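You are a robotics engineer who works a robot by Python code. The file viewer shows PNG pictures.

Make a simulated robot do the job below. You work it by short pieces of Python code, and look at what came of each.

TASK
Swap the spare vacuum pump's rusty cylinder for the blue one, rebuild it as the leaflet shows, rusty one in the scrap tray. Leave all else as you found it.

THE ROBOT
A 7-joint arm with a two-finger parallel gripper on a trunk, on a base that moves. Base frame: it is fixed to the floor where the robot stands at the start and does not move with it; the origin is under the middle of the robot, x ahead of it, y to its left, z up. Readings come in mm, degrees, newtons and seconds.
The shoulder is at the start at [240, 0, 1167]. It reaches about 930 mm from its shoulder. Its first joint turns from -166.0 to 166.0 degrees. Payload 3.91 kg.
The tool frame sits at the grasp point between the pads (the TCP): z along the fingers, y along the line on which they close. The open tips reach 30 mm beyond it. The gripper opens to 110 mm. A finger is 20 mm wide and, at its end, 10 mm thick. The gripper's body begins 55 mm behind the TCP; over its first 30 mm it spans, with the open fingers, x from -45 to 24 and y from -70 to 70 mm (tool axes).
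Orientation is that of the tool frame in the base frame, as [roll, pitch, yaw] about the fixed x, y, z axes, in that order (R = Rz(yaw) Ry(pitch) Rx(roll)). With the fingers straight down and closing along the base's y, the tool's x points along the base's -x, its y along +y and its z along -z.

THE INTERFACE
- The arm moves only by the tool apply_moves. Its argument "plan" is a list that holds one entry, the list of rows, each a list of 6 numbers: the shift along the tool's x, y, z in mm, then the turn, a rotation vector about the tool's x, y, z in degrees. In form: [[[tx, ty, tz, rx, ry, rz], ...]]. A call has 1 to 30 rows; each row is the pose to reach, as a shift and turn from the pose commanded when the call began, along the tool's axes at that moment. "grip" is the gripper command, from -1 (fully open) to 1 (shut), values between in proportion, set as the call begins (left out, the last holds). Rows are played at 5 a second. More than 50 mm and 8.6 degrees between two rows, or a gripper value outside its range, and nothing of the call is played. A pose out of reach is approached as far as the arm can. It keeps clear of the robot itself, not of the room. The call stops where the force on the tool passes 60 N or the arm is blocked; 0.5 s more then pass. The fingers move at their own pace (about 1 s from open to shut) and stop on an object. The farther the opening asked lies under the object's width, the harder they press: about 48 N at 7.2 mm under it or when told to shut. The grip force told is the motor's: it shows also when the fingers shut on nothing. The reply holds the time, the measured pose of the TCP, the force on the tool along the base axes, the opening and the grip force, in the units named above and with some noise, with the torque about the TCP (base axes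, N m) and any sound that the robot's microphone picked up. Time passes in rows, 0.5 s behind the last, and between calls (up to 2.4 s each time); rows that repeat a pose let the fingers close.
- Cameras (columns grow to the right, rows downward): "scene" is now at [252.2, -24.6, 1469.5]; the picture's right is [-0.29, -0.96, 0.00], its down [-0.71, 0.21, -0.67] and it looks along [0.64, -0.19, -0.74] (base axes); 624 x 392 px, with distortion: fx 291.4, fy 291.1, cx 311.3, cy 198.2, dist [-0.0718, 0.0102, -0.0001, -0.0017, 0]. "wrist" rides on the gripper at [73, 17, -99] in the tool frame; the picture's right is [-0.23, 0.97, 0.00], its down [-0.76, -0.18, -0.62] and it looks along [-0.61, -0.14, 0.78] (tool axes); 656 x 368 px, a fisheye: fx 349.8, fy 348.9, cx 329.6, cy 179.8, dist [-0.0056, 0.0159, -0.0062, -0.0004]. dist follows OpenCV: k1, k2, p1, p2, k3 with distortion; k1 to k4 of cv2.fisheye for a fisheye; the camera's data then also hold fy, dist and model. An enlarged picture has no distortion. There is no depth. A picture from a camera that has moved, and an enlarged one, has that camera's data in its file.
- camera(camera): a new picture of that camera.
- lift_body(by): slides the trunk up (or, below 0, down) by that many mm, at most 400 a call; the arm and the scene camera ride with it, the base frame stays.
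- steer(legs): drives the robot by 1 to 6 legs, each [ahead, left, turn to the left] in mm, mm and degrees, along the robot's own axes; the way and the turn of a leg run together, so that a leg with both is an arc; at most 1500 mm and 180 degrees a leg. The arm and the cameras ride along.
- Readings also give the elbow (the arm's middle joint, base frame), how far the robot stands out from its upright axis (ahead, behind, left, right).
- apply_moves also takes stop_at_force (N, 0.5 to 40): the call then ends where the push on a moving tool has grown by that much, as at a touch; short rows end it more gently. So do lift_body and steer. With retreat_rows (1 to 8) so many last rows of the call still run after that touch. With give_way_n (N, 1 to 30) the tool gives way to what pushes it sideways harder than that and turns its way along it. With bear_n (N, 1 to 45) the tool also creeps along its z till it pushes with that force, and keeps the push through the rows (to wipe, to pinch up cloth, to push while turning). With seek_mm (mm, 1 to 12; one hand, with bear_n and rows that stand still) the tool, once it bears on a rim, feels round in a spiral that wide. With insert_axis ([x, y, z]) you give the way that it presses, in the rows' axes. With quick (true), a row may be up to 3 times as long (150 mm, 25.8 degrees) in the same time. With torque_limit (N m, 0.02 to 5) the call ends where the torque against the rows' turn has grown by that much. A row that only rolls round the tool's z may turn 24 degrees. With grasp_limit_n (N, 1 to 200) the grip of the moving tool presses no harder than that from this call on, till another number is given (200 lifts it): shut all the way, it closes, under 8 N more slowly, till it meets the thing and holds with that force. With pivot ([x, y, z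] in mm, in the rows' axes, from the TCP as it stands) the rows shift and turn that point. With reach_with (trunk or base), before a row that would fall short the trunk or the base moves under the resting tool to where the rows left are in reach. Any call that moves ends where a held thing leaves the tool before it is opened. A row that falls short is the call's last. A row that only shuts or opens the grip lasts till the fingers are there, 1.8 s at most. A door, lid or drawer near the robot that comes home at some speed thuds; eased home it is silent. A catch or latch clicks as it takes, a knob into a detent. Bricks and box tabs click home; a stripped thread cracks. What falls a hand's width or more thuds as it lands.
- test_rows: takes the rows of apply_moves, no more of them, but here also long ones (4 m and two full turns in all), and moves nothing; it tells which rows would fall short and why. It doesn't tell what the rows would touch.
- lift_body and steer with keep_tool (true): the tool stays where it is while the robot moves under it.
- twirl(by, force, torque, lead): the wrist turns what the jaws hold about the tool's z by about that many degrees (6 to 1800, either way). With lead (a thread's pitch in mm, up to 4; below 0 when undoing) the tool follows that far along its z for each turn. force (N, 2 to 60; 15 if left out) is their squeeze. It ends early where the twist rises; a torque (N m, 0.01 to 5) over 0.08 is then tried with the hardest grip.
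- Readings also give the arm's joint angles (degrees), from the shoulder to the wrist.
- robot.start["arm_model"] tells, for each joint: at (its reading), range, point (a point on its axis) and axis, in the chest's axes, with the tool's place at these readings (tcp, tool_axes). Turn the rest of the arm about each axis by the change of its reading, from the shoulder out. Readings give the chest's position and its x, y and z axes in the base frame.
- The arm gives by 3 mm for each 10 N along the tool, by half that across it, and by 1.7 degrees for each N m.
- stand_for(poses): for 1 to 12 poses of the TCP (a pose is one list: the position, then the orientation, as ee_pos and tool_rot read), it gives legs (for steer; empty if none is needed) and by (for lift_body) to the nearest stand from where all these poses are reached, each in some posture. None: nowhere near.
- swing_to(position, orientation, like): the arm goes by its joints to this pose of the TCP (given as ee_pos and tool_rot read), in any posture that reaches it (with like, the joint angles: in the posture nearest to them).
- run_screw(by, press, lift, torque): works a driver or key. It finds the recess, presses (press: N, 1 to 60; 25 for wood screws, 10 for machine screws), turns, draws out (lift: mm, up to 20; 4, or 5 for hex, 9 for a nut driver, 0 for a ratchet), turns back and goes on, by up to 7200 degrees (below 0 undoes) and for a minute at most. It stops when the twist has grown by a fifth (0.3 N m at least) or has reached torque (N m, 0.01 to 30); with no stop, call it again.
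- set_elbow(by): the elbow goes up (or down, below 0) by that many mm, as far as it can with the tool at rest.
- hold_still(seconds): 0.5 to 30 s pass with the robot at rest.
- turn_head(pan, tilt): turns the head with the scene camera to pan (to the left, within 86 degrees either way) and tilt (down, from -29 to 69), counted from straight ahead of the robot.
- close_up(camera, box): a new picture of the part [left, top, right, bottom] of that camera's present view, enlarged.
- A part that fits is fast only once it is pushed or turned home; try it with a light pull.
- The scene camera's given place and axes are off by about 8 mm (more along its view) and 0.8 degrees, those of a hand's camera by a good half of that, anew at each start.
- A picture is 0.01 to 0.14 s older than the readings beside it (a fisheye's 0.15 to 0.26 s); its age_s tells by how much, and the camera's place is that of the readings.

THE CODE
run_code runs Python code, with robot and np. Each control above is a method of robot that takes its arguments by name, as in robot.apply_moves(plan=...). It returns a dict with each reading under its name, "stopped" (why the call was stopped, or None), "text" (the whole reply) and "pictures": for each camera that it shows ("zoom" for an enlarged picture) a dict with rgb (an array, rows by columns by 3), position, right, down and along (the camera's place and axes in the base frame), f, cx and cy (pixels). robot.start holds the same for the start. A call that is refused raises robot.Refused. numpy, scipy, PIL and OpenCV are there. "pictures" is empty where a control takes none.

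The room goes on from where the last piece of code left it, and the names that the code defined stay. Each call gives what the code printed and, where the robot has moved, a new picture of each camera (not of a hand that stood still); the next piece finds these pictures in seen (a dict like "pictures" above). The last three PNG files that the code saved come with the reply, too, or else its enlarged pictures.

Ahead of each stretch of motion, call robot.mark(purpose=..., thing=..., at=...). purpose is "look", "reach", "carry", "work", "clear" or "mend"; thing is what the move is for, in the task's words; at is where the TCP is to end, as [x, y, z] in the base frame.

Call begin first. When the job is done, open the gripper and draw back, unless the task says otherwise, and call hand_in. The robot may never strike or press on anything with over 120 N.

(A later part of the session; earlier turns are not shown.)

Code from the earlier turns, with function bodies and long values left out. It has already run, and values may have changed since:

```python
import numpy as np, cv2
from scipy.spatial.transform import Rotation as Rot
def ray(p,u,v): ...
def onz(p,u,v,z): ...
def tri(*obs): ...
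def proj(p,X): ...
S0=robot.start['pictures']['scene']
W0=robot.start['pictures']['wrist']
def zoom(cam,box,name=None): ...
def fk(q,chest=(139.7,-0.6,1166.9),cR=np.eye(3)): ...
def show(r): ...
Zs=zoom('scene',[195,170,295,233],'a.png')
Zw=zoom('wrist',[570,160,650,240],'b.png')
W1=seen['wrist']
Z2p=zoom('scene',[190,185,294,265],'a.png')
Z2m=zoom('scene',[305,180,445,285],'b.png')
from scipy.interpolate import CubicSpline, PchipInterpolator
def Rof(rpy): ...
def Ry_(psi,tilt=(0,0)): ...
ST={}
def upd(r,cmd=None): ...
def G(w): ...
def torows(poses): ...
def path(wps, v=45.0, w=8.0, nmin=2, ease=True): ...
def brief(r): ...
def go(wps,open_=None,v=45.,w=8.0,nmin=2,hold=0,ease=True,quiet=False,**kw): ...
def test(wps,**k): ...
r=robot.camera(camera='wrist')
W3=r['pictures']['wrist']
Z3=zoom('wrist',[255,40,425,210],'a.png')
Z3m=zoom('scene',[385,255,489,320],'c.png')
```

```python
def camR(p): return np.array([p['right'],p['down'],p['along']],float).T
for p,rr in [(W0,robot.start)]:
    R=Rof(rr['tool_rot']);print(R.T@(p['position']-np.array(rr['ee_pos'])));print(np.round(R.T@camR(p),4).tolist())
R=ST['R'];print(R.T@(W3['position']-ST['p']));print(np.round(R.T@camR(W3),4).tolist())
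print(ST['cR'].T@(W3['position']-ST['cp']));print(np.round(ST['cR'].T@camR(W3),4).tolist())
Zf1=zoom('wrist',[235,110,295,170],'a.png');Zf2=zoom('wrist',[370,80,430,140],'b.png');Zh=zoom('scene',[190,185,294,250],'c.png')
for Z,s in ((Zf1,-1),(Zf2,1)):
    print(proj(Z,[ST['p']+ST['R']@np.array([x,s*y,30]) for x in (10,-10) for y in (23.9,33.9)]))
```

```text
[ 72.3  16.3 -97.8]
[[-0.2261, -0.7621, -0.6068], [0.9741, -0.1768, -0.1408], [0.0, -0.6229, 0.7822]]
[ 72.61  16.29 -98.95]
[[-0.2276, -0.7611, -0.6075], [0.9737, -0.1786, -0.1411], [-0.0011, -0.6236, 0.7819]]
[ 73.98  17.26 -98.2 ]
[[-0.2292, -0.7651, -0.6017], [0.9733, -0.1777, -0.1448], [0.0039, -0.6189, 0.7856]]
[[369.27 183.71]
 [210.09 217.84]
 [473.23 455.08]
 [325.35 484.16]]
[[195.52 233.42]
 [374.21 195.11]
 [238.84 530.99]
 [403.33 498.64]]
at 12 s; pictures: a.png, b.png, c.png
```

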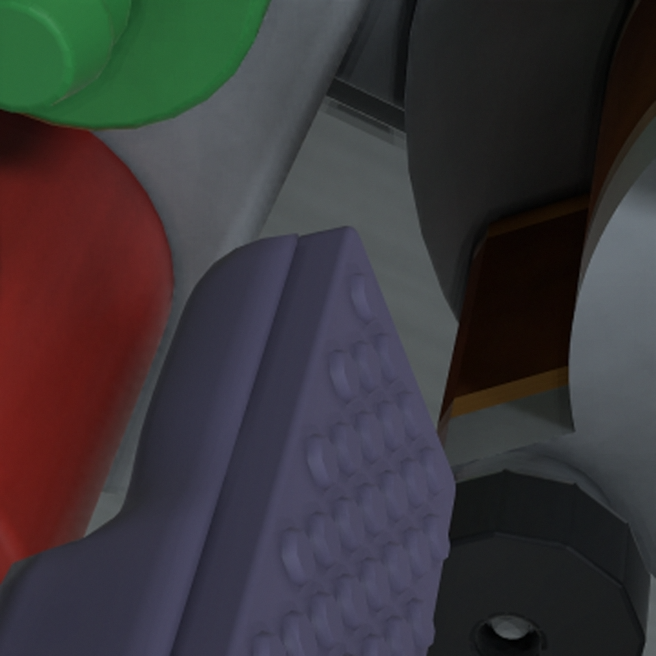

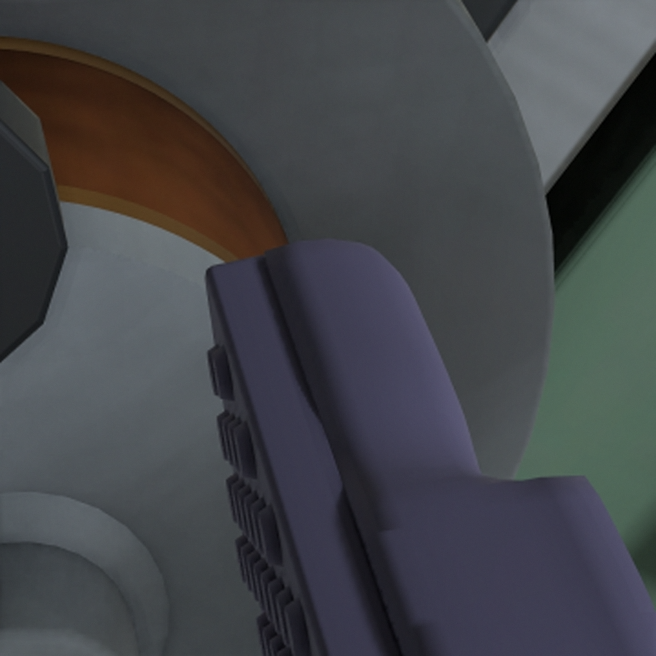

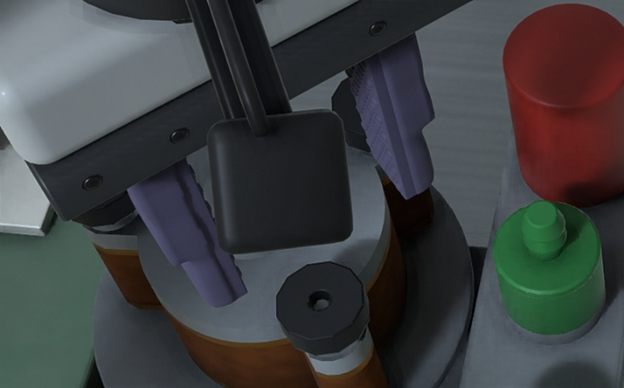

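```python
from scipy.optimize import least_squares
print(ST['r']['text'])
TC=np.array([72.3,16.3,-97.8]);RC=Rof(robot.start['tool_rot']).T@camR(W0)
RC=Rot.from_matrix(RC).as_matrix()
def toolpose(p):
    R=Rot.from_matrix(camR(p)).as_matrix()@RC.T;return np.array(p['position'])-R@TC,R
DL={'s':np.zeros(6),'w':np.zeros(6)}
def cor(p,c,D=None):
    d=(D or DL)[c];R=camR(p);q=dict(p);q['position']=np.array(p['position'])+R@d[:3]
    R2=R@Rot.from_rotvec(np.radians(d[3:])).as_matrix();q['right'],q['down'],q['along']=R2.T;return q
OB=[]  # (cam,pic,name or fixed world point,u,v,sigma px)
def ob(c,p,sig=1.5,**pts):
    for n,(u,v) in pts.items(): OB.append((c,p,n,u,v,sig))
ob('s',Zs,A=(304,214),B=(72,163),C=(303,68),K=(206,152))
ob('s',Z2p,A=(318,240),B=(134,139),C=(360,78),K=(251,148))
ob('s',Zh,A=(319,299))
ob('w',Zw,sig=2.5,A=(348,411),B=(543,468),C=(238,551),K=(395,474))
ob('w',Z3,A=(331,243),C=(141,556),K=(394,484))
ob('s',Z3m,ring=(240,116),p1=(158,265),p2=(310,281),p3=(463,296))
ob('s',Z2m,b1=(173,70),b2=(332,85),b3=(493,98))
ob('w',W3,sig=.7,b1=(136,124),b2=(67,92),b3=(12,67))
ob('w',W0,sig=.7,ring=(376,183.5),p1=(398,151),p2=(363.5,154),p3=(328.5,157))
ob('w',W1,sig=.7,ring=(516,109),p1=(527,68),p2=(496,82),b1=(616,145))
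ob('s',S0,sig=.7,ring=(393.5,222),p1=(389,244),p2=(408,241),p3=(428,238),b3=(379,176))
tp,tR=toolpose(W3)
OB.append(('w',Zf1,tp+tR@np.array([9.5,-24.8,30]),352,226,8));OB.append(('w',Zf1,tp+tR@np.array([-9.5,-24.8,30]),456,484,8));OB.append(('w',Zf2,tp+tR@np.array([9.5,24.8,30]),208,268,8))
PT={}
def ba(verbose=True,sp=0.25):
    names=sorted({o[2] for o in OB if isinstance(o[2],str)})
    for n in names:
        if n not in PT: PT[n]=tri(*[(cor(o[1],o[0]),o[3],o[4]) for o in OB if isinstance(o[2],str) and o[2]==n])[0]
    def res(x,det=False):
        D={'s':x[:6],'w':x[6:12]};X=dict(zip(names,x[12:].reshape(-1,3)));out=[];cache={};dd=[]
        for c,p,n,u,v,s in OB:
            if id(p) not in cache: cache[id(p)]=cor(p,c,D)
            q=cache[id(p)];P=X[n] if isinstance(n,str) else n
            k=p['f']/np.linalg.norm(P-q['position']);e=proj(q,P)[0]-[u,v]
            out+=list(e/np.hypot(s,sp*k*(1 if c=='w' else 2)));dd.append((c,n if isinstance(n,str) else '*',np.round(e/k,2).tolist()))
        out+=list(x[:3]/5)+list(x[3:6]/.5)+list(x[6:9]/3)+list(x[9:12]/.3)
        return dd if det else np.array(out)
    x0=np.r_[DL['s'],DL['w'],np.concatenate([PT[n] for n in names])]
    s=least_squares(res,x0,loss='soft_l1',f_scale=2)
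    DL['s'],DL['w']=s.x[:6],s.x[6:12];PT.update(zip(names,s.x[12:].reshape(-1,3)))
    sd=np.sqrt(np.diag(np.linalg.inv(s.jac.T@s.jac)))
    print('cost',s.cost,'s',DL['s'],sd[:6],'w',DL['w'],sd[6:12])
    for i,n in enumerate(names): print(n,PT[n],sd[12+3*i:15+3*i])
    if verbose: print(res(s.x,True))
ba()
```

```text
time: 11.8
ee_pos: [684.0, -2.8, 1093.8]
tool_rot: [-179.8, -0.4, -145.1]
wrist_force: [0.2, -0.4, -1.2]
wrist_torque: [0.02, -0.01, 0.03]
opening: 47.7
finger_force: 0.1
joint angles: [-116.7, 84.0, 61.9, 138.3, 71.8, 112.8, 97.0]
elbow: [440.6, 220.0, 1149.8]
joints allow a turn about the tool's z of: [70.0, 0.0]
trunk travel left (down, up): [-682.0, 0.0]
robot x, y, heading: [205.2, -47.6, -24.1]
stands out: [480.0, 340.0, 402.0, 340.0]
chest position: [334.5, -100.5, 1170.4]
chest axes: [[0.9126, -0.4089, 0.0], [0.4089, 0.9126, 0.0], [0.0, 0.0, 1.0]]
head pan, tilt: [22.0, 55.0]
cost 12.525370160545219 s [ -9.73  -7.55 -12.41   0.17   0.02  -0.81] [2.32 2.01 2.61 0.18 0.19 0.13] w [-0.53 -1.76 -0.31 -0.14  0.23  0.09] [0.42 0.56 1.41 0.16 0.09 0.07]
A [694.93   9.   997.79] [0.92 0.53 1.77]
B [742.3   87.49 998.1 ] [1.46 1.   1.92]
C [769.14  -0.23 999.45] [1.36 0.58 1.93]
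K [736.51  40.08 996.93] [1.17 0.67 1.89]
b1 [ 896.39 -198.49  818.85] [2.31 1.18 2.64]
b2 [ 878.84 -316.32  820.05] [3.82 3.12 5.17]
b3 [ 869.35 -437.85  813.28] [3.52 3.88 4.67]
p1 [ 616.5  -345.9   811.06] [1.93 1.07 2.88]
p2 [ 609.47 -405.63  810.26] [2.06 1.1  3.05]
p3 [ 602.23 -465.43  809.73] [2.28 1.54 3.94]
ring [ 676.27 -393.41  814.13] [2.17 1.12 3.01]
[('s', 'A', [-0.11, 0.28]), ('s', 'B', [0.41, 0.33]), ('s', 'C', [-0.08, -0.25]), ('s', 'K', [-0.03, -0.08]), ('s', 'A', [-0.34, -0.24]), ('s', 'B', [-0.26, -0.56]), ('s', 'C', [-0.55, -0.4]), ('s', 'K', [-0.03, 0.59]), ('s', 'A', [0.21, 0.17]), ('w', 'A', [0.35, -0.09]), ('w', 'B', [0.19, -0.24]), ('w', 'C', [-0.51, 1.11]), ('w', 'K', [-0.25, 0.35]), ('w', 'A', [-0.12, 0.02]), ('w', 'C', [0.03, -0.29]), ('w', 'K', [0.0, 0.08]), ('s', 'ring', [0.07, -0.25]), ('s', 'p1', [0.28, 0.21]), ('s', 'p2', [0.04, -0.27]), ('s', 'p3', [0.08, -0.09]), ('s', 'b1', [0.48, -0.25]), ('s', 'b2', [0.02, 0.23]), ('s', 'b3', [-0.42, 0.03]), ('w', 'b1', [0.16, 0.05]), ('w', 'b2', [-0.03, 0.16]), ('w', 'b3', [-0.06, 0.14]), ('w', 'ring', [0.61, 0.04]), ('w', 'p1', [0.28, 0.64]), ('w', 'p2', [-0.01, 0.13]), ('w', 'p3', [0.14, -0.08]), ('w', 'ring', [-0.16, 0.16]), ('w', 'p1', [-0.55, -0.32]), ('w', 'p2', [-0.07, -0.82]), ('w', 'b1', [0.2, -0.54]), ('s', 'ring', [0.99, 2.27]), ('s', 'p1', [-3.12, -0.6]), ('s', 'p2', [0.6, -0.12]), ('s', 'p3', [0.02, 0.5]), ('s', 'b3', [1.77, 0.19]), ('w', '*', [0.04, -0.02]), ('w', '*', [-0.21, -0.13]), ('w', '*', [0.29, 0.19])]
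at 12 s; pictures: none, as the robot has not moved
```

```python
robot.mark(purpose='reach',thing='near thumb nut',at=[695,9,1042])
r=go([(695,9,1042,275)],hold=1)
Z4=zoom('wrist',[255,70,425,240],'a.png');Z4s=zoom('scene',[190,190,294,255],'b.png');W4=robot.camera(camera='wrist')['pictures']['wrist']
print(toolpose(Z4)[0],Rot.from_matrix(toolpose(Z4)[1]).as_euler('xyz',degrees=True))
for n in 'ABCK': print(n,proj(cor(Z4,'w'),PT[n]),proj(cor(Z4s,'s'),PT[n]))
```

```text
t14.2 pos[693.6, 7.6, 1040.6] rot[-179.7, -0.3, -84.8] F[-0.3, 0.2, 0.2] T[0.0, 0.06, -0.04] op47.7 ff0.2 q[-117.5, 75.2, 68.2, 139.3, 83.2, 115.0, 40.2] el[436.3, 214.3, 1087.6]   ["joints allow a turn about the tool's z of: [130.0, 0.0]"]
[ 692.32    6.37 1042.34] [-179.82   -0.25  -84.88]
A [[272.19 212.35]] [[318.8  266.65]]
B [[ 57.8  663.55]] [[ 92.71 141.44]]
C [[-327.69  226.15]] [[369.93  66.83]]
K [[ 16.62 435.13]] [[237.34 155.89]]
at 14 s; pictures: scene, wrist, a.png, b.png
```

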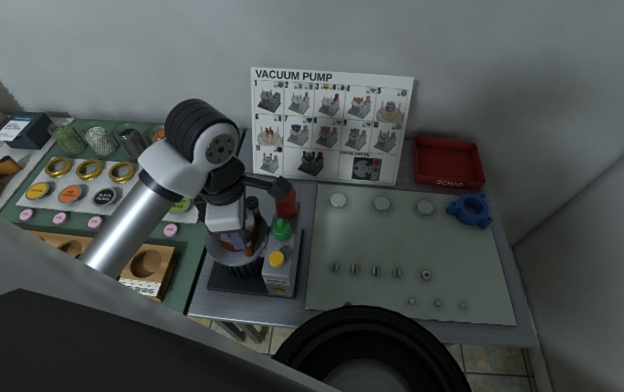

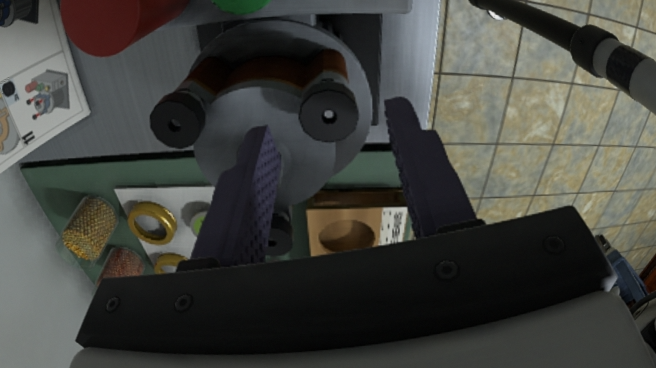

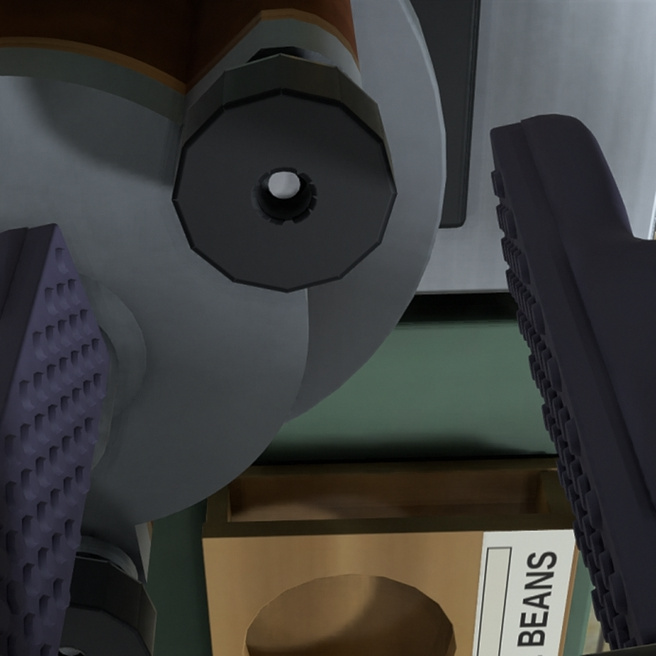

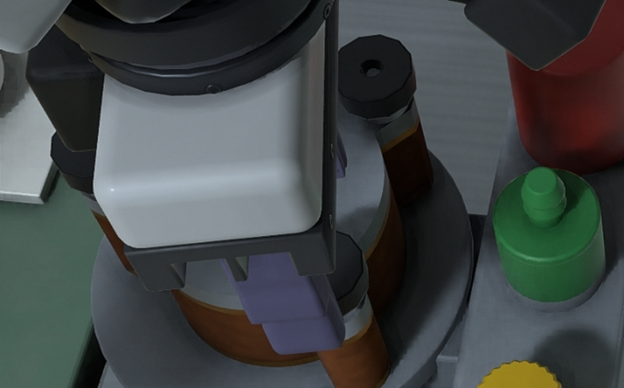

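```python
Z4c=zoom('wrist',[135,70,235,170],'c.png')
r=robot.set_elbow(by=110);print(r['text'])
p=robot.camera(camera='wrist')['pictures']['wrist']
print(toolpose(p)[0],Rot.from_matrix(toolpose(p)[1]).as_euler('xyz',degrees=True))
print(fk(r['joint angles'],r['chest position'],np.array(r['chest axes']))[0],fk(r['joint angles'],r['chest position'],np.array(r['chest axes']).T)[0])
Z5=zoom('wrist',[255,70,425,240],'a.png')
```

```text
time: 14.7
ee_pos: [693.7, 7.6, 1040.7]
tool_rot: [-179.8, -0.4, -84.8]
wrist_force: [-0.5, 0.6, 0.0]
wrist_torque: [0.04, 0.0, -0.01]
opening: 47.7
finger_force: 0.0
joint angles: [-117.5, 75.2, 68.2, 139.3, 83.2, 115.0, 40.3]
elbow: [436.3, 214.3, 1087.6]
out of reach, approached as far as the arm can: row 1
trunk travel left (down, up): [-682.0, 0.0]
robot x, y, heading: [205.2, -47.6, -24.1]
stands out: [484.0, 340.0, 388.0, 340.0]
chest position: [335.2, -100.4, 1169.3]
chest axes: [[0.9126, -0.4089, 0.0], [0.4089, 0.9126, 0.0], [0.0, 0.0, 1.0]]
head pan, tilt: [22.0, 55.0]
[ 692.32    6.34 1042.43] [-179.83   -0.25  -84.97]
[ 493.16  239.88 1042.73] [ 694.29    8.21 1042.73]
at 15 s; pictures: scene, wrist, c.png, a.png
```

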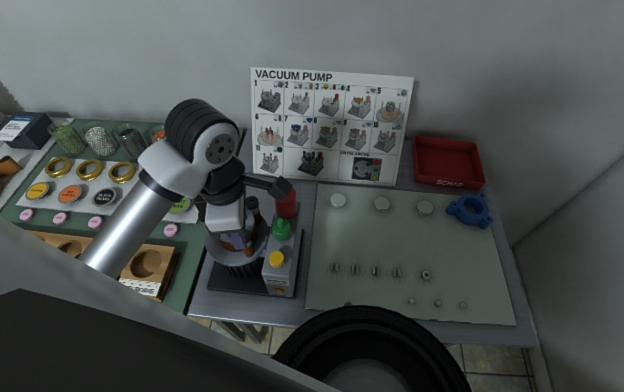

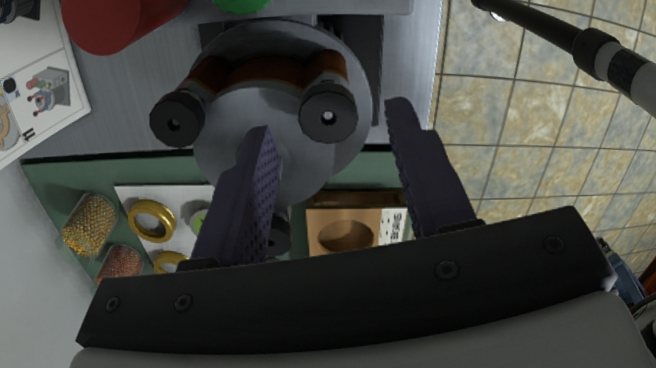

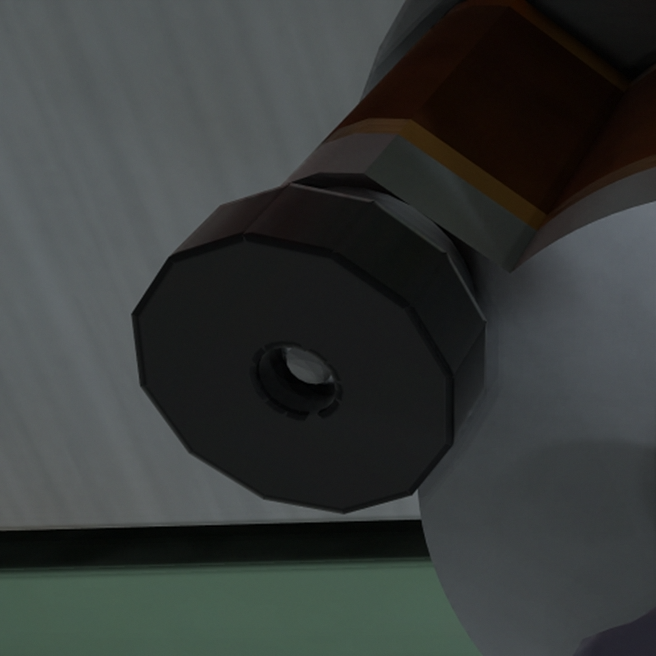

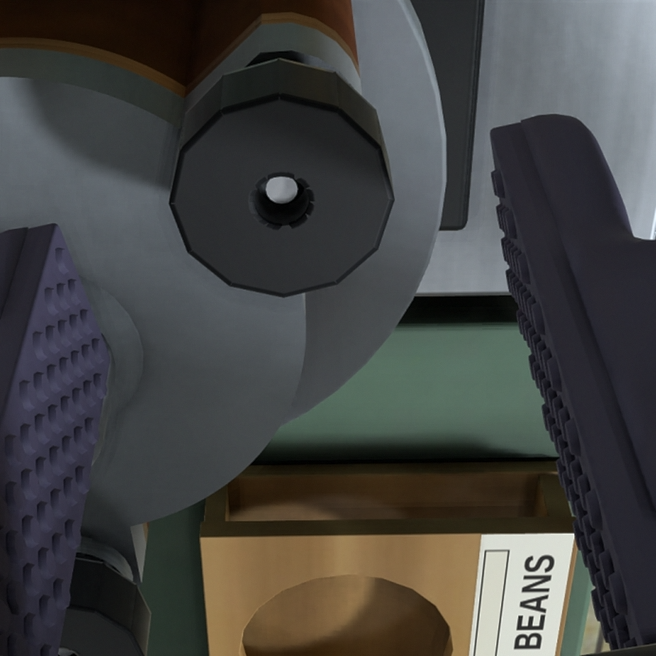

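```python
ob('w',Z4,A=(286,193));ob('w',Z5,A=(283,198));ob('w',Z4c,sig=3,C=(297,380));ob('s',Z4s,C=(371,68))
robot.mark(purpose='reach',thing='near thumb nut',at=[695,9,1042])
r=robot.steer(legs=[[-86,-10,12]],keep_tool=True);print(r['text']);upd(r)
r=robot.turn_head(pan=4,tilt=52);upd(r);brief(r)
Z6=zoom('wrist',[255,70,425,240],'a.png');Z6c=zoom('wrist',[135,70,235,170],'b.png')
print(toolpose(Z6)[0],Rot.from_matrix(toolpose(Z6)[1]).as_euler('xyz',degrees=True))
for n in 'A': print(n,proj(cor(Z6,'w'),PT[n]),proj(cor(Z6c,'w'),PT['C']))
```

```text
time: 17.1
ee_pos: [697.4, 7.9, 1042.3]
tool_rot: [179.7, 0.0, -84.8]
wrist_force: [0.0, -0.5, -0.5]
wrist_torque: [-0.01, -0.04, 0.04]
opening: 47.7
finger_force: 0.1
joint angles: [-89.0, 81.2, 71.9, 131.9, 84.2, 109.4, 30.2]
elbow: [473.4, 263.1, 1123.9]
trunk travel left (down, up): [-683.0, 0.0]
robot x, y, heading: [120.3, -30.6, -12.2]
stands out: [614.0, 340.0, 429.0, 340.0]
chest position: [260.5, -57.4, 1167.3]
chest axes: [[0.9779, -0.2091, -0.0006], [0.2091, 0.9779, 0.0], [0.0005, -0.0001, 1.0]]
head pan, tilt: [22.0, 55.0]
t18.3 pos[695.6, 8.0, 1041.1] rot[179.8, 0.0, -84.8] F[0.6, 0.9, -0.6] T[-0.01, 0.0, -0.04] op47.7 ff0.1 q[-89.0, 81.2, 71.8, 131.9, 84.2, 109.4, 30.2] el[473.4, 263.1, 1123.9]   
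[ 695.45    7.18 1042.2 ] [179.82  -0.04 -84.77]
A [[293.6  203.47]] [[317.06 387.78]]
at 18 s; pictures: scene, wrist, a.png, b.png
```

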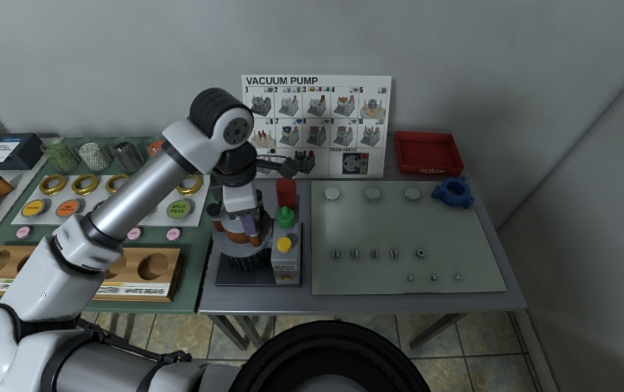

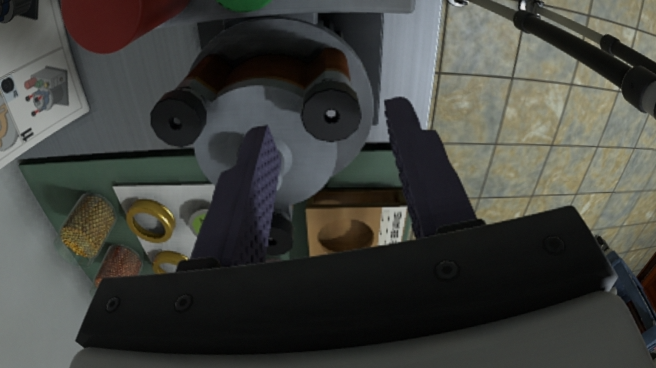

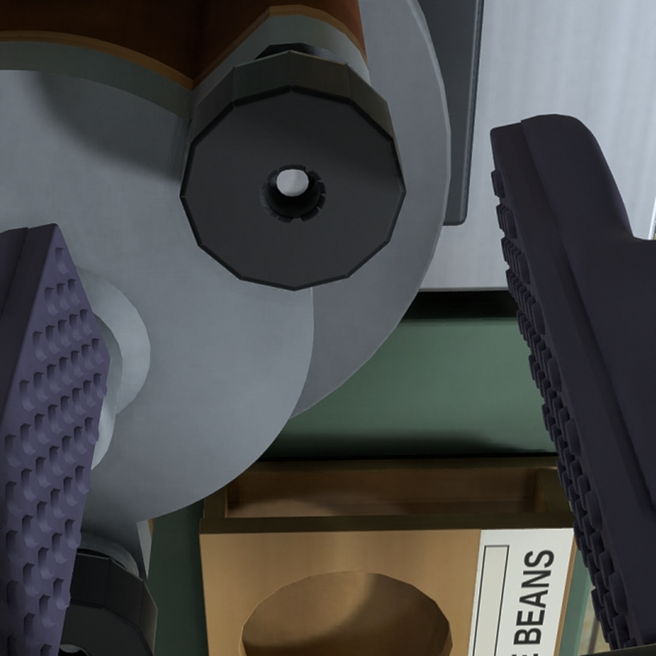

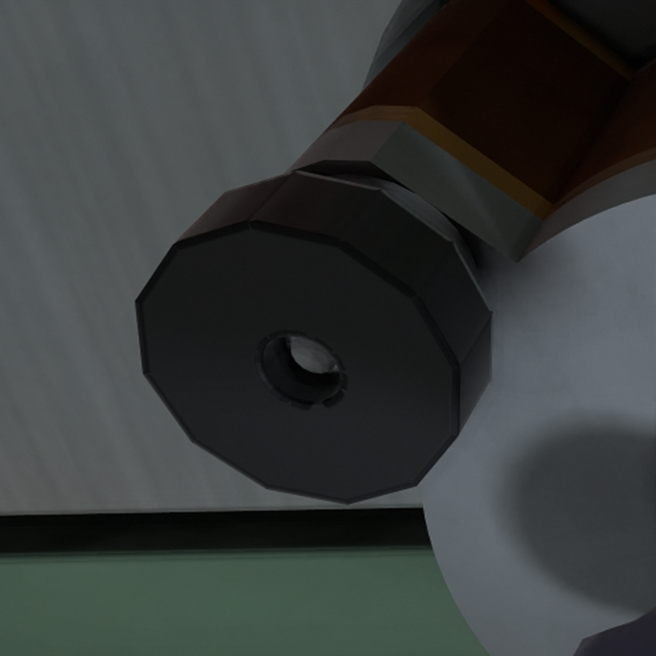

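```python
TC0=TC.copy();TC=np.array([73,17,-99.])
ob('w',Z6,A=(294,191));ob('w',Z6c,sig=3,C=(302,370))
OB=[o for o in OB if isinstance(o[2],str)]
HF=[(Zf1,(9.5,-24.8,30),352,226,5),(Zf1,(-9.5,-24.8,30),456,484,5),(Zf2,(9.5,24.8,30),208,268,5)]
def toolcam(p,D=None):
    q=dict(p);q['position']=TC.copy();q['right'],q['down'],q['along']=RC.T;return cor(q,'w',D)
def key(c,p): return (c,)+tuple(np.round(p['position'],1))
def ba(verbose=False):
    names=sorted({o[2] for o in OB});keys=sorted({key(o[0],o[1]) for o in OB})
    for n in names:
        if n not in PT: PT[n]=tri(*[(cor(o[1],o[0]),o[3],o[4]) for o in OB if o[2]==n])[0]
    nn=3*len(names)
    def res(x,det=False):
        D={'s':x[:6],'w':x[6:12]};X=dict(zip(names,x[12:12+nn].reshape(-1,3)));E=dict(zip(keys,x[12+nn:].reshape(-1,6)));out=[];cache={};dd=[]
        for c,p,n,u,v,s in OB:
            if id(p) not in cache: cache[id(p)]=cor(p,c,{c:D[c]+E[key(c,p)]})
            q=cache[id(p)];P=X[n]
            k=p['f']/np.linalg.norm(P-q['position']);e=proj(q,P)[0]-[u,v]
            out+=list(e/s);dd.append((c,n,np.round(e/k,2).tolist()))
        for p,P,u,v,s in HF: out+=list((proj(toolcam(p,D),P)[0]-[u,v])/s)
        out+=list(x[:3]/6)+list(x[3:6]/.5)+list(x[6:9]/3)+list(x[9:12]/.3)
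        out+=list((x[12+nn:].reshape(-1,6)/[.7,.7,.7,.1,.1,.1]).ravel())
        return dd if det else np.array(out)
    x0=np.r_[DL['s'],DL['w'],np.concatenate([PT[n] for n in names]),np.zeros(6*len(keys))]
    s=least_squares(res,x0,loss='soft_l1',f_scale=2,max_nfev=30)
    DL['s'],DL['w']=s.x[:6],s.x[6:12];PT.update(zip(names,s.x[12:12+nn].reshape(-1,3)))
    sd=np.sqrt(np.diag(np.linalg.inv(s.jac.T@s.jac)))
    print('cost',s.cost,'s',DL['s'],sd[:6],'w',DL['w'],sd[6:12])
    for i,n in enumerate(names): print(n,PT[n],sd[12+3*i:15+3*i])
    if verbose: print(res(s.x,True))
ba()
Z=cor(Z6,'w');z=PT['A'][2]
V=np.array([onz(Z,u,v,z) for u,v in [(405,191),(389,140),(349,102),(290,87),(233,101),(194,141),(181,196),(197,246),(241,280),(296,290),(352,277),(391,241)]])
print(V.mean(0),np.linalg.norm(V-V.mean(0),axis=1))
tp,tR=toolpose(Z6);print('tool',tp,'nut in tool',tR.T@(V.mean(0)-tp))
# side depth
for dz in (8,10,12,14): print(dz,proj(Z,V[3]-[0,0,dz]))
```

```text
cost 15.951070431840837 s [ -7.95  -5.76 -10.75   0.28  -0.02  -0.61] [3.25 2.82 3.35 0.25 0.28 0.2 ] w [-1.16 -1.51  0.8  -0.04  0.26  0.17] [0.41 0.55 0.91 0.19 0.13 0.13]
A [694.26   7.07 998.53] [0.53 0.76 1.44]
B [741.83  85.49 998.81] [1.43 1.43 2.02]
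C [768.52  -1.93 999.85] [1.21 0.9  1.85]
K [735.79  38.05 997.58] [1.11 1.07 1.89]
b1 [ 895.08 -199.26  819.18] [2.69 1.63 3.03]
b2 [ 877.14 -316.35  820.87] [4.01 3.46 5.35]
b3 [ 867.62 -437.5   813.8 ] [3.81 4.39 4.92]
p1 [ 616.02 -346.09  810.88] [2.26 1.56 3.23]
p2 [ 608.81 -405.68  810.  ] [2.43 1.59 3.49]
p3 [ 601.47 -465.14  809.65] [2.73 1.99 4.41]
ring [ 675.34 -393.58  814.12] [2.52 1.65 3.32]
[695.3    7.4  998.53] [13.68 13.41 13.56 13.8  14.   13.77 13.75 14.11 14.   13.87 14.14 14.01]
tool [ 696.08    7.94 1040.99] nut in tool [ 0.44  0.7  42.47]
8 [[289.24  59.56]]
10 [[289.07  53.04]]
12 [[288.9   46.66]]
14 [[288.74  40.4 ]]
at 18 s; pictures: none, as the robot has not moved
```

```python
def rel(dx=0,dy=0,dz=0,dpsi=0):
    c=ST['cp'];return (c[0]+dx,c[1]+dy,c[2]+dz,ST['psi']+dpsi)
def pic(c='wrist'): return robot.camera(camera=c)['pictures'][c]
d=V.mean(0)-tp
robot.mark(purpose='reach',thing='near thumb nut',at=[695,7.5,1020])
r=go([rel(d[0],d[1],-21)],open_=37,v=12,hold=1)
Z7=zoom('wrist',[255,70,425,240],'a.png')
print(toolpose(Z7)[0])
```

```text
t19.5 pos[696.2, 7.4, 1021.9] rot[179.8, 0.0, -84.8] F[0.0, 1.2, 0.4] T[0.03, -0.04, -0.01] op37.0 ff0.0 q[-91.4, 86.3, 78.4, 132.8, 84.5, 101.1, 31.2] el[458.1, 270.3, 1156.0]   ["joints allow a turn about the tool's z of: [140.0, -200.0]"]
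[ 694.13    7.22 1019.76]
at 20 s; pictures: scene, wrist, a.png
```

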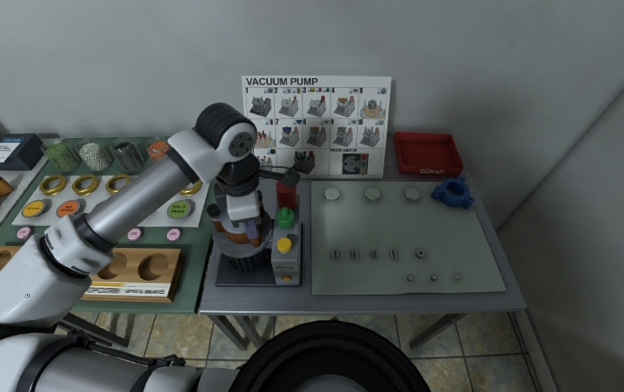

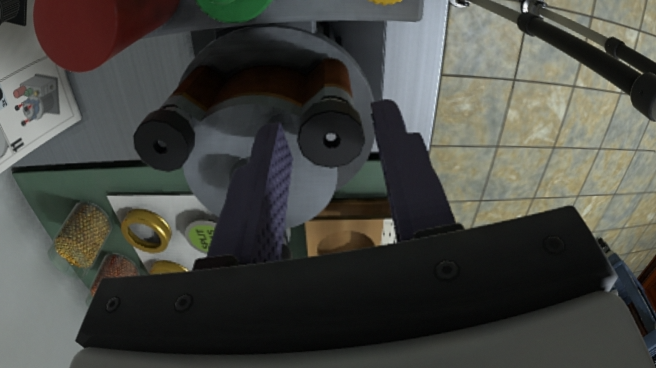

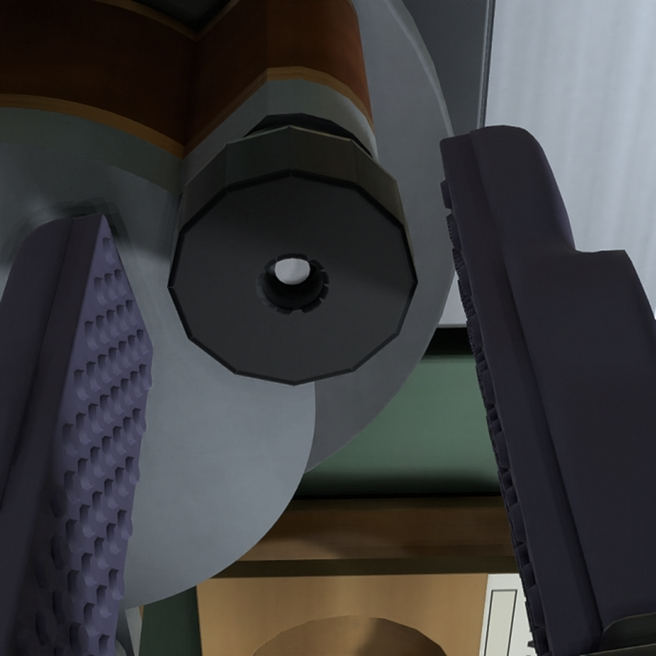

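```python
def tz(p,uv,z): 
    q=toolcam(p);return np.array([onz(q,u,v,z) for u,v in uv])
def circ(P):
    P=np.array(P)[:,:2];A=np.c_[2*P,np.ones(len(P))];s=np.linalg.lstsq(A,(P**2).sum(1),rcond=None)[0];r=np.sqrt(s[2]+s[0]**2+s[1]**2)
    return s[:2],r,np.std(np.linalg.norm(P-s[:2],axis=1))
def byradius(p,uv,R):
    cz=toolcam(p)['position'][2];c,r,e=circ(tz(p,uv,25));z=cz+(25-cz)*R/r;c,r,e=circ(tz(p,uv,z));return np.r_[c,z],e
u7=[(418,281),(399,225),(354,184),(289,169),(227,184),(183,227),(167,286),(185,338),(233,374),(295,386),(357,371),(402,333)]
u6=[(405,191),(389,140),(349,102),(290,87),(233,101),(194,141),(181,196),(197,246),(241,280),(296,290),(352,277),(391,241)]
print(circ(tz(Z7,u7,21.5)),byradius(Z7,u7,14),byradius(Z6,u6,14))
```

```text
(array([0.61, 0.38]), np.float64(13.829044129590589), np.float64(0.14281736881190454)) (array([-0.29,  0.19, 22.97]), np.float64(0.1445828897955697)) (array([-0.51,  0.39, 43.99]), np.float64(0.15909655711503654))
at 20 s; pictures: none, as the robot has not moved
```

```python
CA=ST['cp'].copy()
robot.mark(purpose='work',thing='near thumb nut',at=[695,7.5,1021])
r=robot.twirl(by=-360,force=20,torque=1.0,lead=-1.0);print(r['text']);upd(r)
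Z8=zoom('wrist',[255,70,425,240],'a.png')
print(toolpose(Z8)[0])
```

```text
time: 42.4
ee_pos: [694.5, 7.3, 1021.9]
tool_rot: [180.0, 0.2, 95.1]
wrist_force: [-0.1, 1.1, -0.3]
mean force: [0.0, -0.12, -0.09]
wrist_torque: [-0.02, 0.03, -0.01]
opening: 41.2
finger_force: 0.0
joint angles: [-94.3, 104.2, 85.8, 132.9, 76.6, 83.3, -145.5]
elbow: [438.0, 263.9, 1257.6]
trunk travel left (down, up): [-685.0, -2.0]
robot x, y, heading: [120.2, -30.6, -12.2]
stands out: [612.0, 340.0, 425.0, 340.0]
chest position: [261.2, -56.6, 1170.1]
chest axes: [[0.9779, -0.209, 0.0], [0.209, 0.9779, 0.0], [0.0, 0.0, 1.0]]
head pan, tilt: [4.1, 52.0]
fingers rolled: -360.0
strokes: 3
[ 694.      8.59 1021.96]
at 42 s; pictures: scene, wrist, a.png
```

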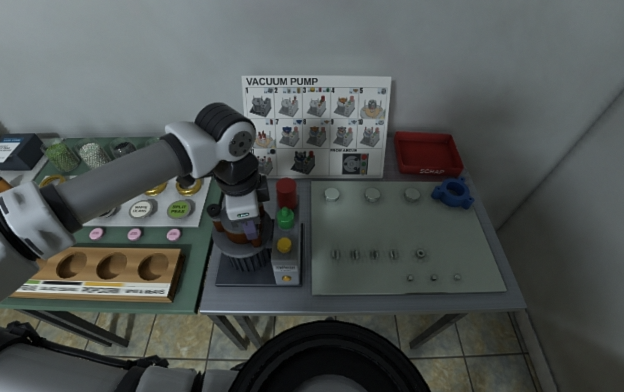

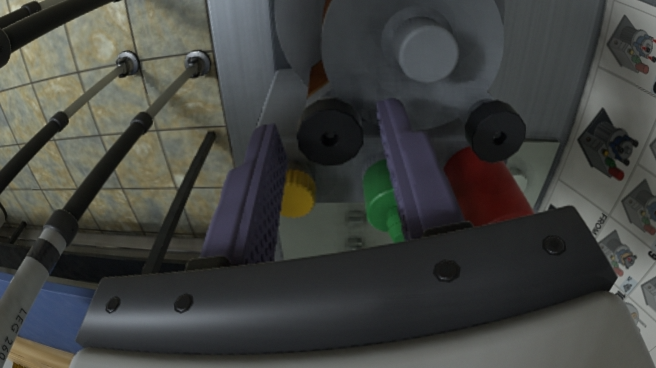

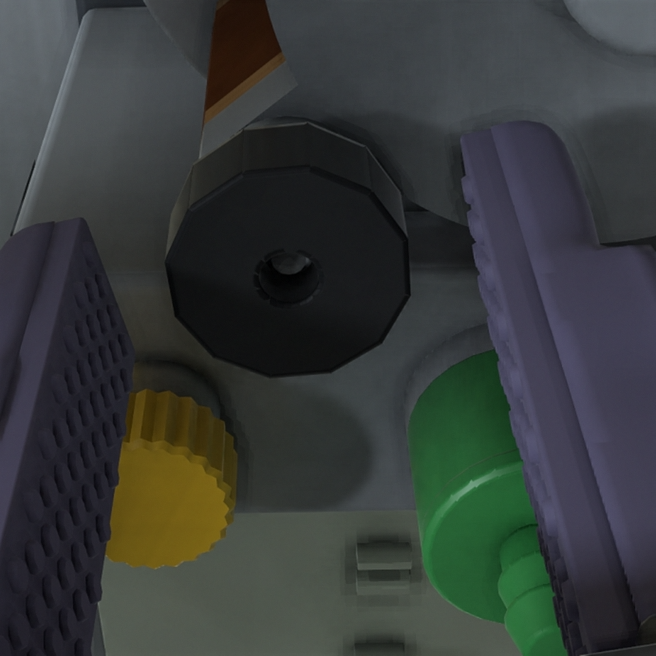

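```python
W8=pic()
for uv in [(125,65),(197,65)]:
    P=onz(cor(W8,'w'),*uv,20);print(P,np.linalg.norm(P[:2]-[120,-30.6]))
u8=[(411,293),(406,236),(370,189),(309,165),(243,171),(189,207),(165,260),(174,316),(214,359),(272,377),(335,372),(384,342)]
print(circ(tz(Z8,u8,22)),byradius(Z8,u8,14))
Zs8=zoom('scene',[200,190,290,250],'b.png');zoom('wrist',[0,0,240,368],'a.png');
```

```text
[ -69.66 -157.35   20.  ] 228.11714920091075
[ 210.58 -228.78   20.  ] 217.89449734533187
(array([1.25, 0.17]), np.float64(13.720504642021794), np.float64(0.08760036270873854)) (array([-0.23, -0.15, 24.43]), np.float64(0.08938483750562914))
at 42 s; pictures: b.png, a.png
```

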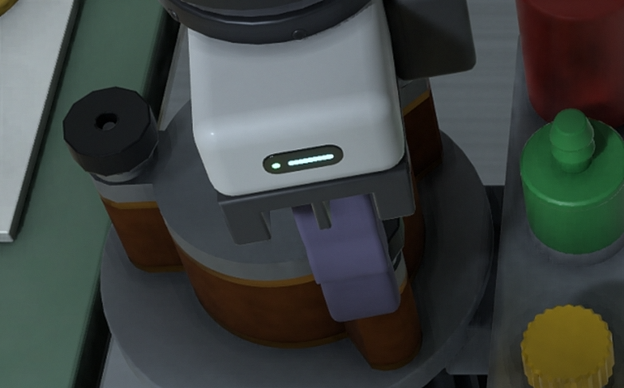

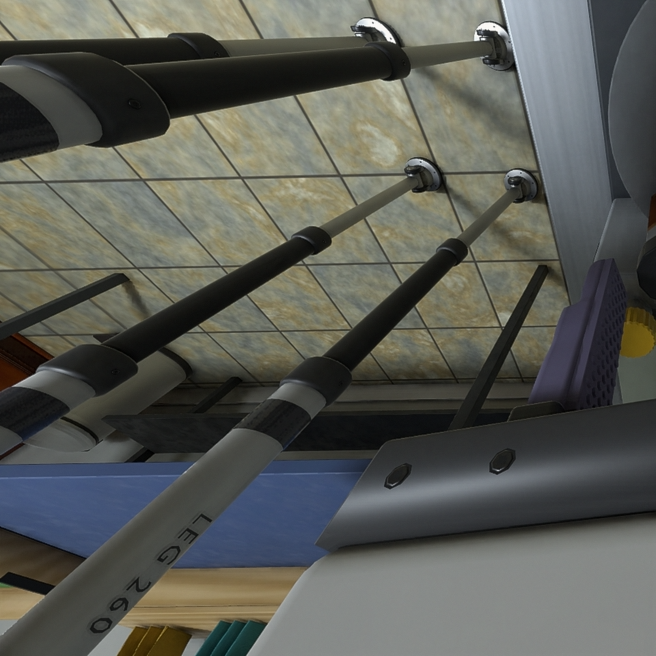

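```python
import time;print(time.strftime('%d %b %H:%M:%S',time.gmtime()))
r=robot.twirl(by=-1800,force=20,torque=1.0,lead=-1.0);print(r['text']);upd(r)
Z9=zoom('wrist',[255,70,425,240],'a.png')
print(toolpose(Z9)[0]);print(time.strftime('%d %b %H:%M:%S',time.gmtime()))
```

```text
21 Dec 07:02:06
time: 75.1
ee_pos: [696.5, 6.9, 1033.5]
tool_rot: [179.8, 0.3, 95.0]
wrist_force: [-0.4, -0.2, 0.0]
wrist_torque: [0.04, 0.03, 0.0]
opening: 5.6
finger_force: 0.1
joint angles: [-91.3, 86.3, 76.2, 132.7, 83.3, 102.3, -148.8]
elbow: [460.5, 274.1, 1156.0]
trunk travel left (down, up): [-685.0, -3.0]
robot x, y, heading: [120.2, -30.6, -12.2]
stands out: [612.0, 340.0, 429.0, 340.0]
chest position: [261.2, -56.6, 1170.1]
chest axes: [[0.9779, -0.209, -0.0001], [0.209, 0.9779, 0.0], [0.0001, 0.0, 1.0]]
head pan, tilt: [4.1, 52.0]
fingers rolled: -360.0
strokes: 3
stopped: the grip shut on nothing
[ 694.05    7.2  1032.54]
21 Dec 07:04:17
at 75 s; pictures: scene, wrist, a.png
```

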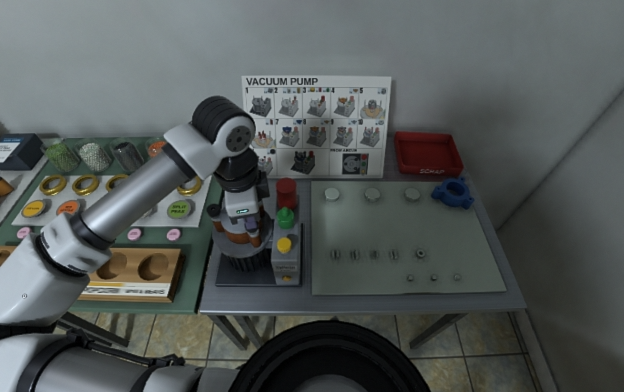

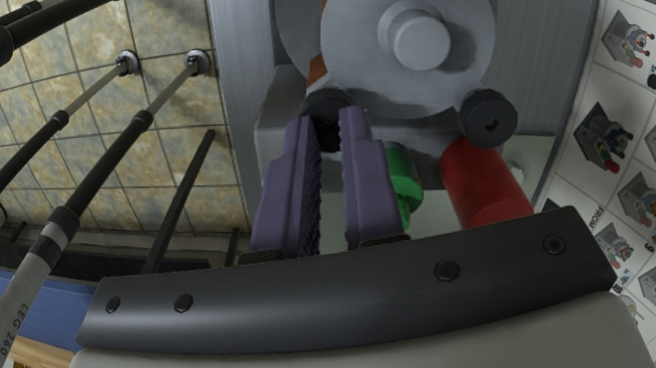

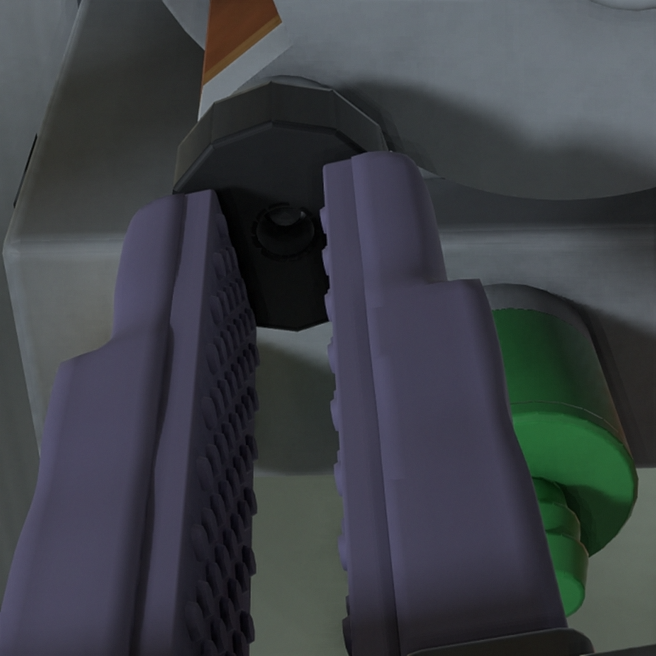

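```python
Z9b=zoom('wrist',[295,80,365,160],'a.png');Zs9=zoom('scene',[225,205,275,255],'b.png')
u9=[(173,190),(213,145),(272,121),(332,133),(297,331)]
for z in (28,30,32,34): print(z,circ(tz(Z9,u9,z)),tz(Z9,[(285,228)],z))
```

```text
28 (array([3.47, 0.18]), np.float64(13.310226180427248), np.float64(0.1480118118575134)) [[ 4.09  0.44 28.  ]]
30 (array([ 2.34, -0.07]), np.float64(13.522449698101154), np.float64(0.1503717708051616)) [[ 2.97  0.19 30.  ]]
32 (array([ 1.22, -0.32]), np.float64(13.734673215775063), np.float64(0.15273172975280494)) [[ 1.86 -0.06 32.  ]]
34 (array([ 0.1 , -0.58]), np.float64(13.946896733448964), np.float64(0.1550916887004535)) [[ 0.75 -0.31 34.  ]]
at 75 s; pictures: a.png, b.png
```

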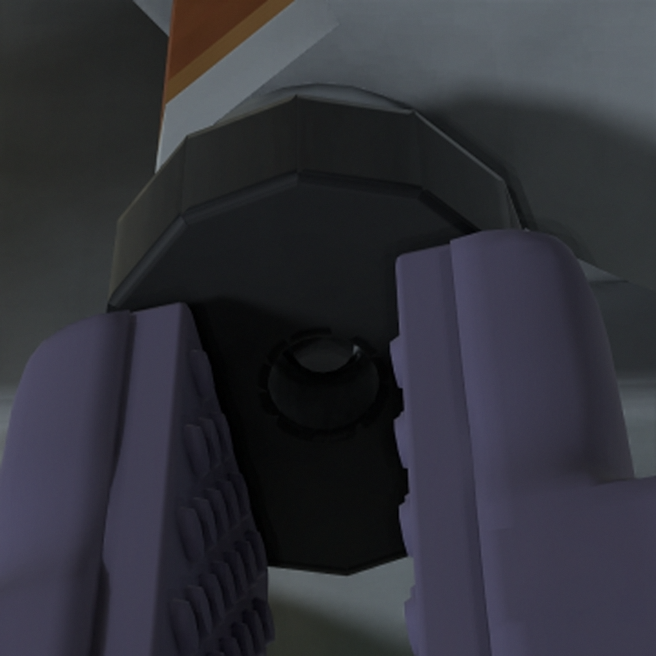

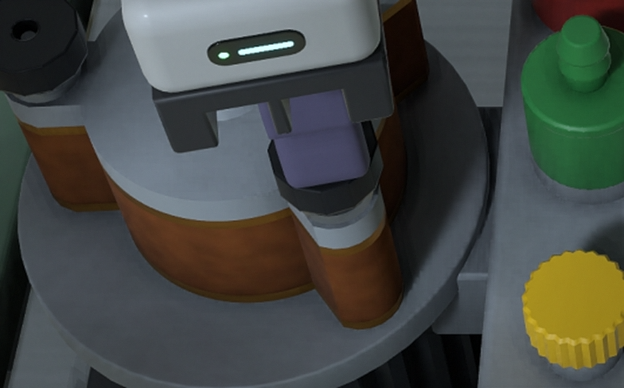

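```python
def upd(r,cmd=None):
    ST['r']=r;ST['p']=np.array(r['ee_pos'],float);ST['R']=Rof(r['tool_rot'])
    R=ST['R'] if cmd is None else cmd[1]
    y=np.degrees(np.arctan2(R[1,0],R[0,0]));old=ST.get('psi',y);ST['psi']=y+360*round((old-y)/360)
    ST['cR']=Ry_(ST['psi']);ST['cp']=ST['p'].copy() if cmd is None else np.array(cmd[0],float)
def prof(n):
    wt=np.ones(n)
    if n>=5: wt[0]=.35;wt[1]=.75;wt[-2]=.7;wt[-1]=.3
    return np.cumsum(wt)/wt.sum()
def roll(dpsi,d=(0,0,0),w=23.,open_=None,pre=0,hold=0,dstart=0.,quiet=False,**kw):
    # turn about the vertical by dpsi (counter-clockwise from above > 0) with a shift d in base axes
    n=max(2,int(np.ceil(abs(dpsi)/w+2)));t=prof(n);dl=ST['cR'].T@np.array(d,float)
    s=np.clip((t-dstart)/(1-dstart),0,1)
    rows=[[0.]*6]*pre+[[*map(float,dl*b),0.,0.,float(-dpsi*a)] for a,b in zip(t,s)];rows+=[rows[-1]]*hold
    if open_ is not None: kw['grip']=G(open_)
    r=robot.apply_moves(plan=[rows],**kw)
    if r['stopped'] or 'out of reach' in r['text']:
        ST['psi']+=-(r['joint angles'][6]-ST['r']['joint angles'][6]);upd(r)
    else:
        ST['psi']+=dpsi;upd(r,(ST['cp']+d,Ry_(ST['psi'])))
    if not quiet: brief(r)
    return r
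def grip(w=None,n=1,quiet=False,**kw):
    r=robot.apply_moves(plan=[[[0.]*6]*n],grip=1.0 if w is None else G(w),**kw)
    upd(r,None if r['stopped'] else (ST['cp'],ST['cR']))
    if not quiet: brief(r)
    return r
ST['psi']=455;upd(r);ST['cp']=np.array([695.,7.4,1033.])
print(robot.test_rows(plan=[[[0,0,12*i/14,0,0,280*i/14] for i in range(1,15)]])['text'])
robot.mark(purpose='mend',thing='near thumb nut',at=[695,7.4,1019.5])
r=roll(-280,(0,0,-13.5),open_=38,dstart=0.4,hold=1)
Z10=zoom('wrist',[255,70,425,240],'a.png');print(toolpose(Z10)[0])
```

```text
every row is in reach
t79.2 pos[695.6, 7.5, 1018.9] rot[-179.7, 0.2, 175.2] F[-0.1, 0.3, -0.3] T[0.0, -0.01, 0.04] op37.4 ff0.1 q[-92.5, 89.4, 80.0, 132.9, 83.4, 97.2, 132.0] el[450.1, 271.6, 1172.8]   ["joints allow a turn about the tool's z of: [40.0, -300.0]"]
[ 694.92    8.74 1017.88]
at 79 s; pictures: scene, wrist, a.png
```

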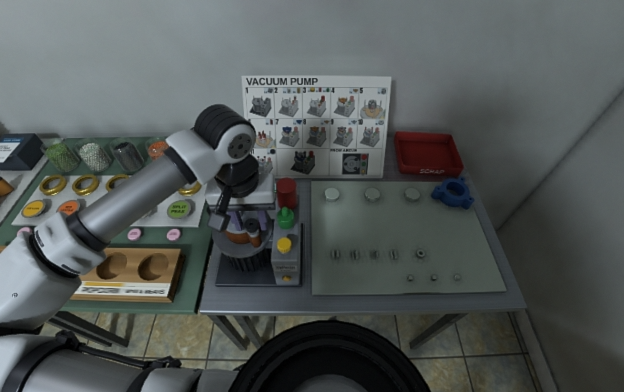

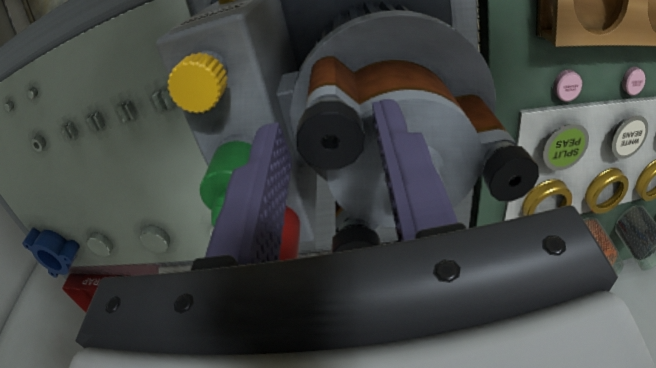

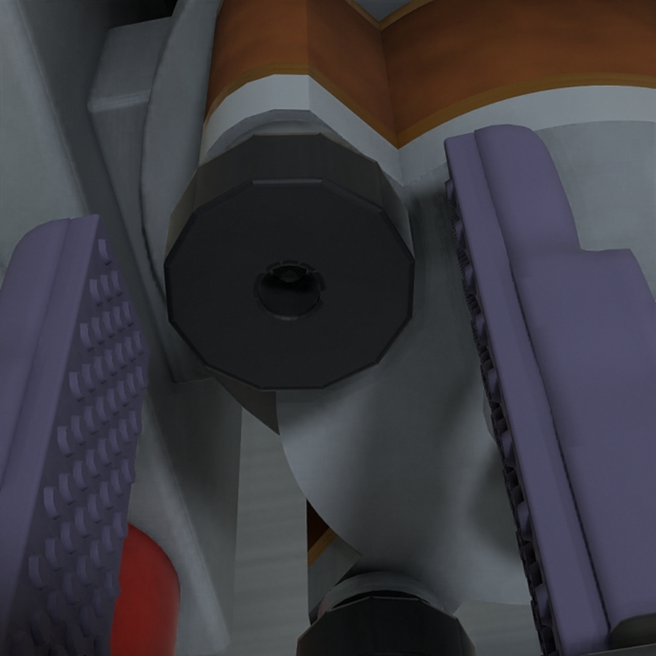

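```python
u10=[(414,262),(383,207),(325,177),(250,178),(190,209),(165,265),(170,323),(204,368),(260,390),(324,390),(380,367),(413,320)]
print(byradius(Z10,u10,13.95),byradius(Z7,u7,13.95),byradius(Z8,u8,13.95))
Zs10=zoom('scene',[228,215,278,255],'b.png');Z10b=zoom('wrist',[290,70,370,170],'a.png');Z10c=zoom('wrist',[470,120,550,210],'c.png')
```

```text
(array([ 1.46,  0.36, 19.05]), np.float64(0.22387753728675686)) (array([-0.03,  0.24, 22.54]), np.float64(0.14406652233201458)) (array([ 0.03, -0.09, 24.  ]), np.float64(0.0890656059431083))
at 79 s; pictures: b.png, a.png, c.png
```

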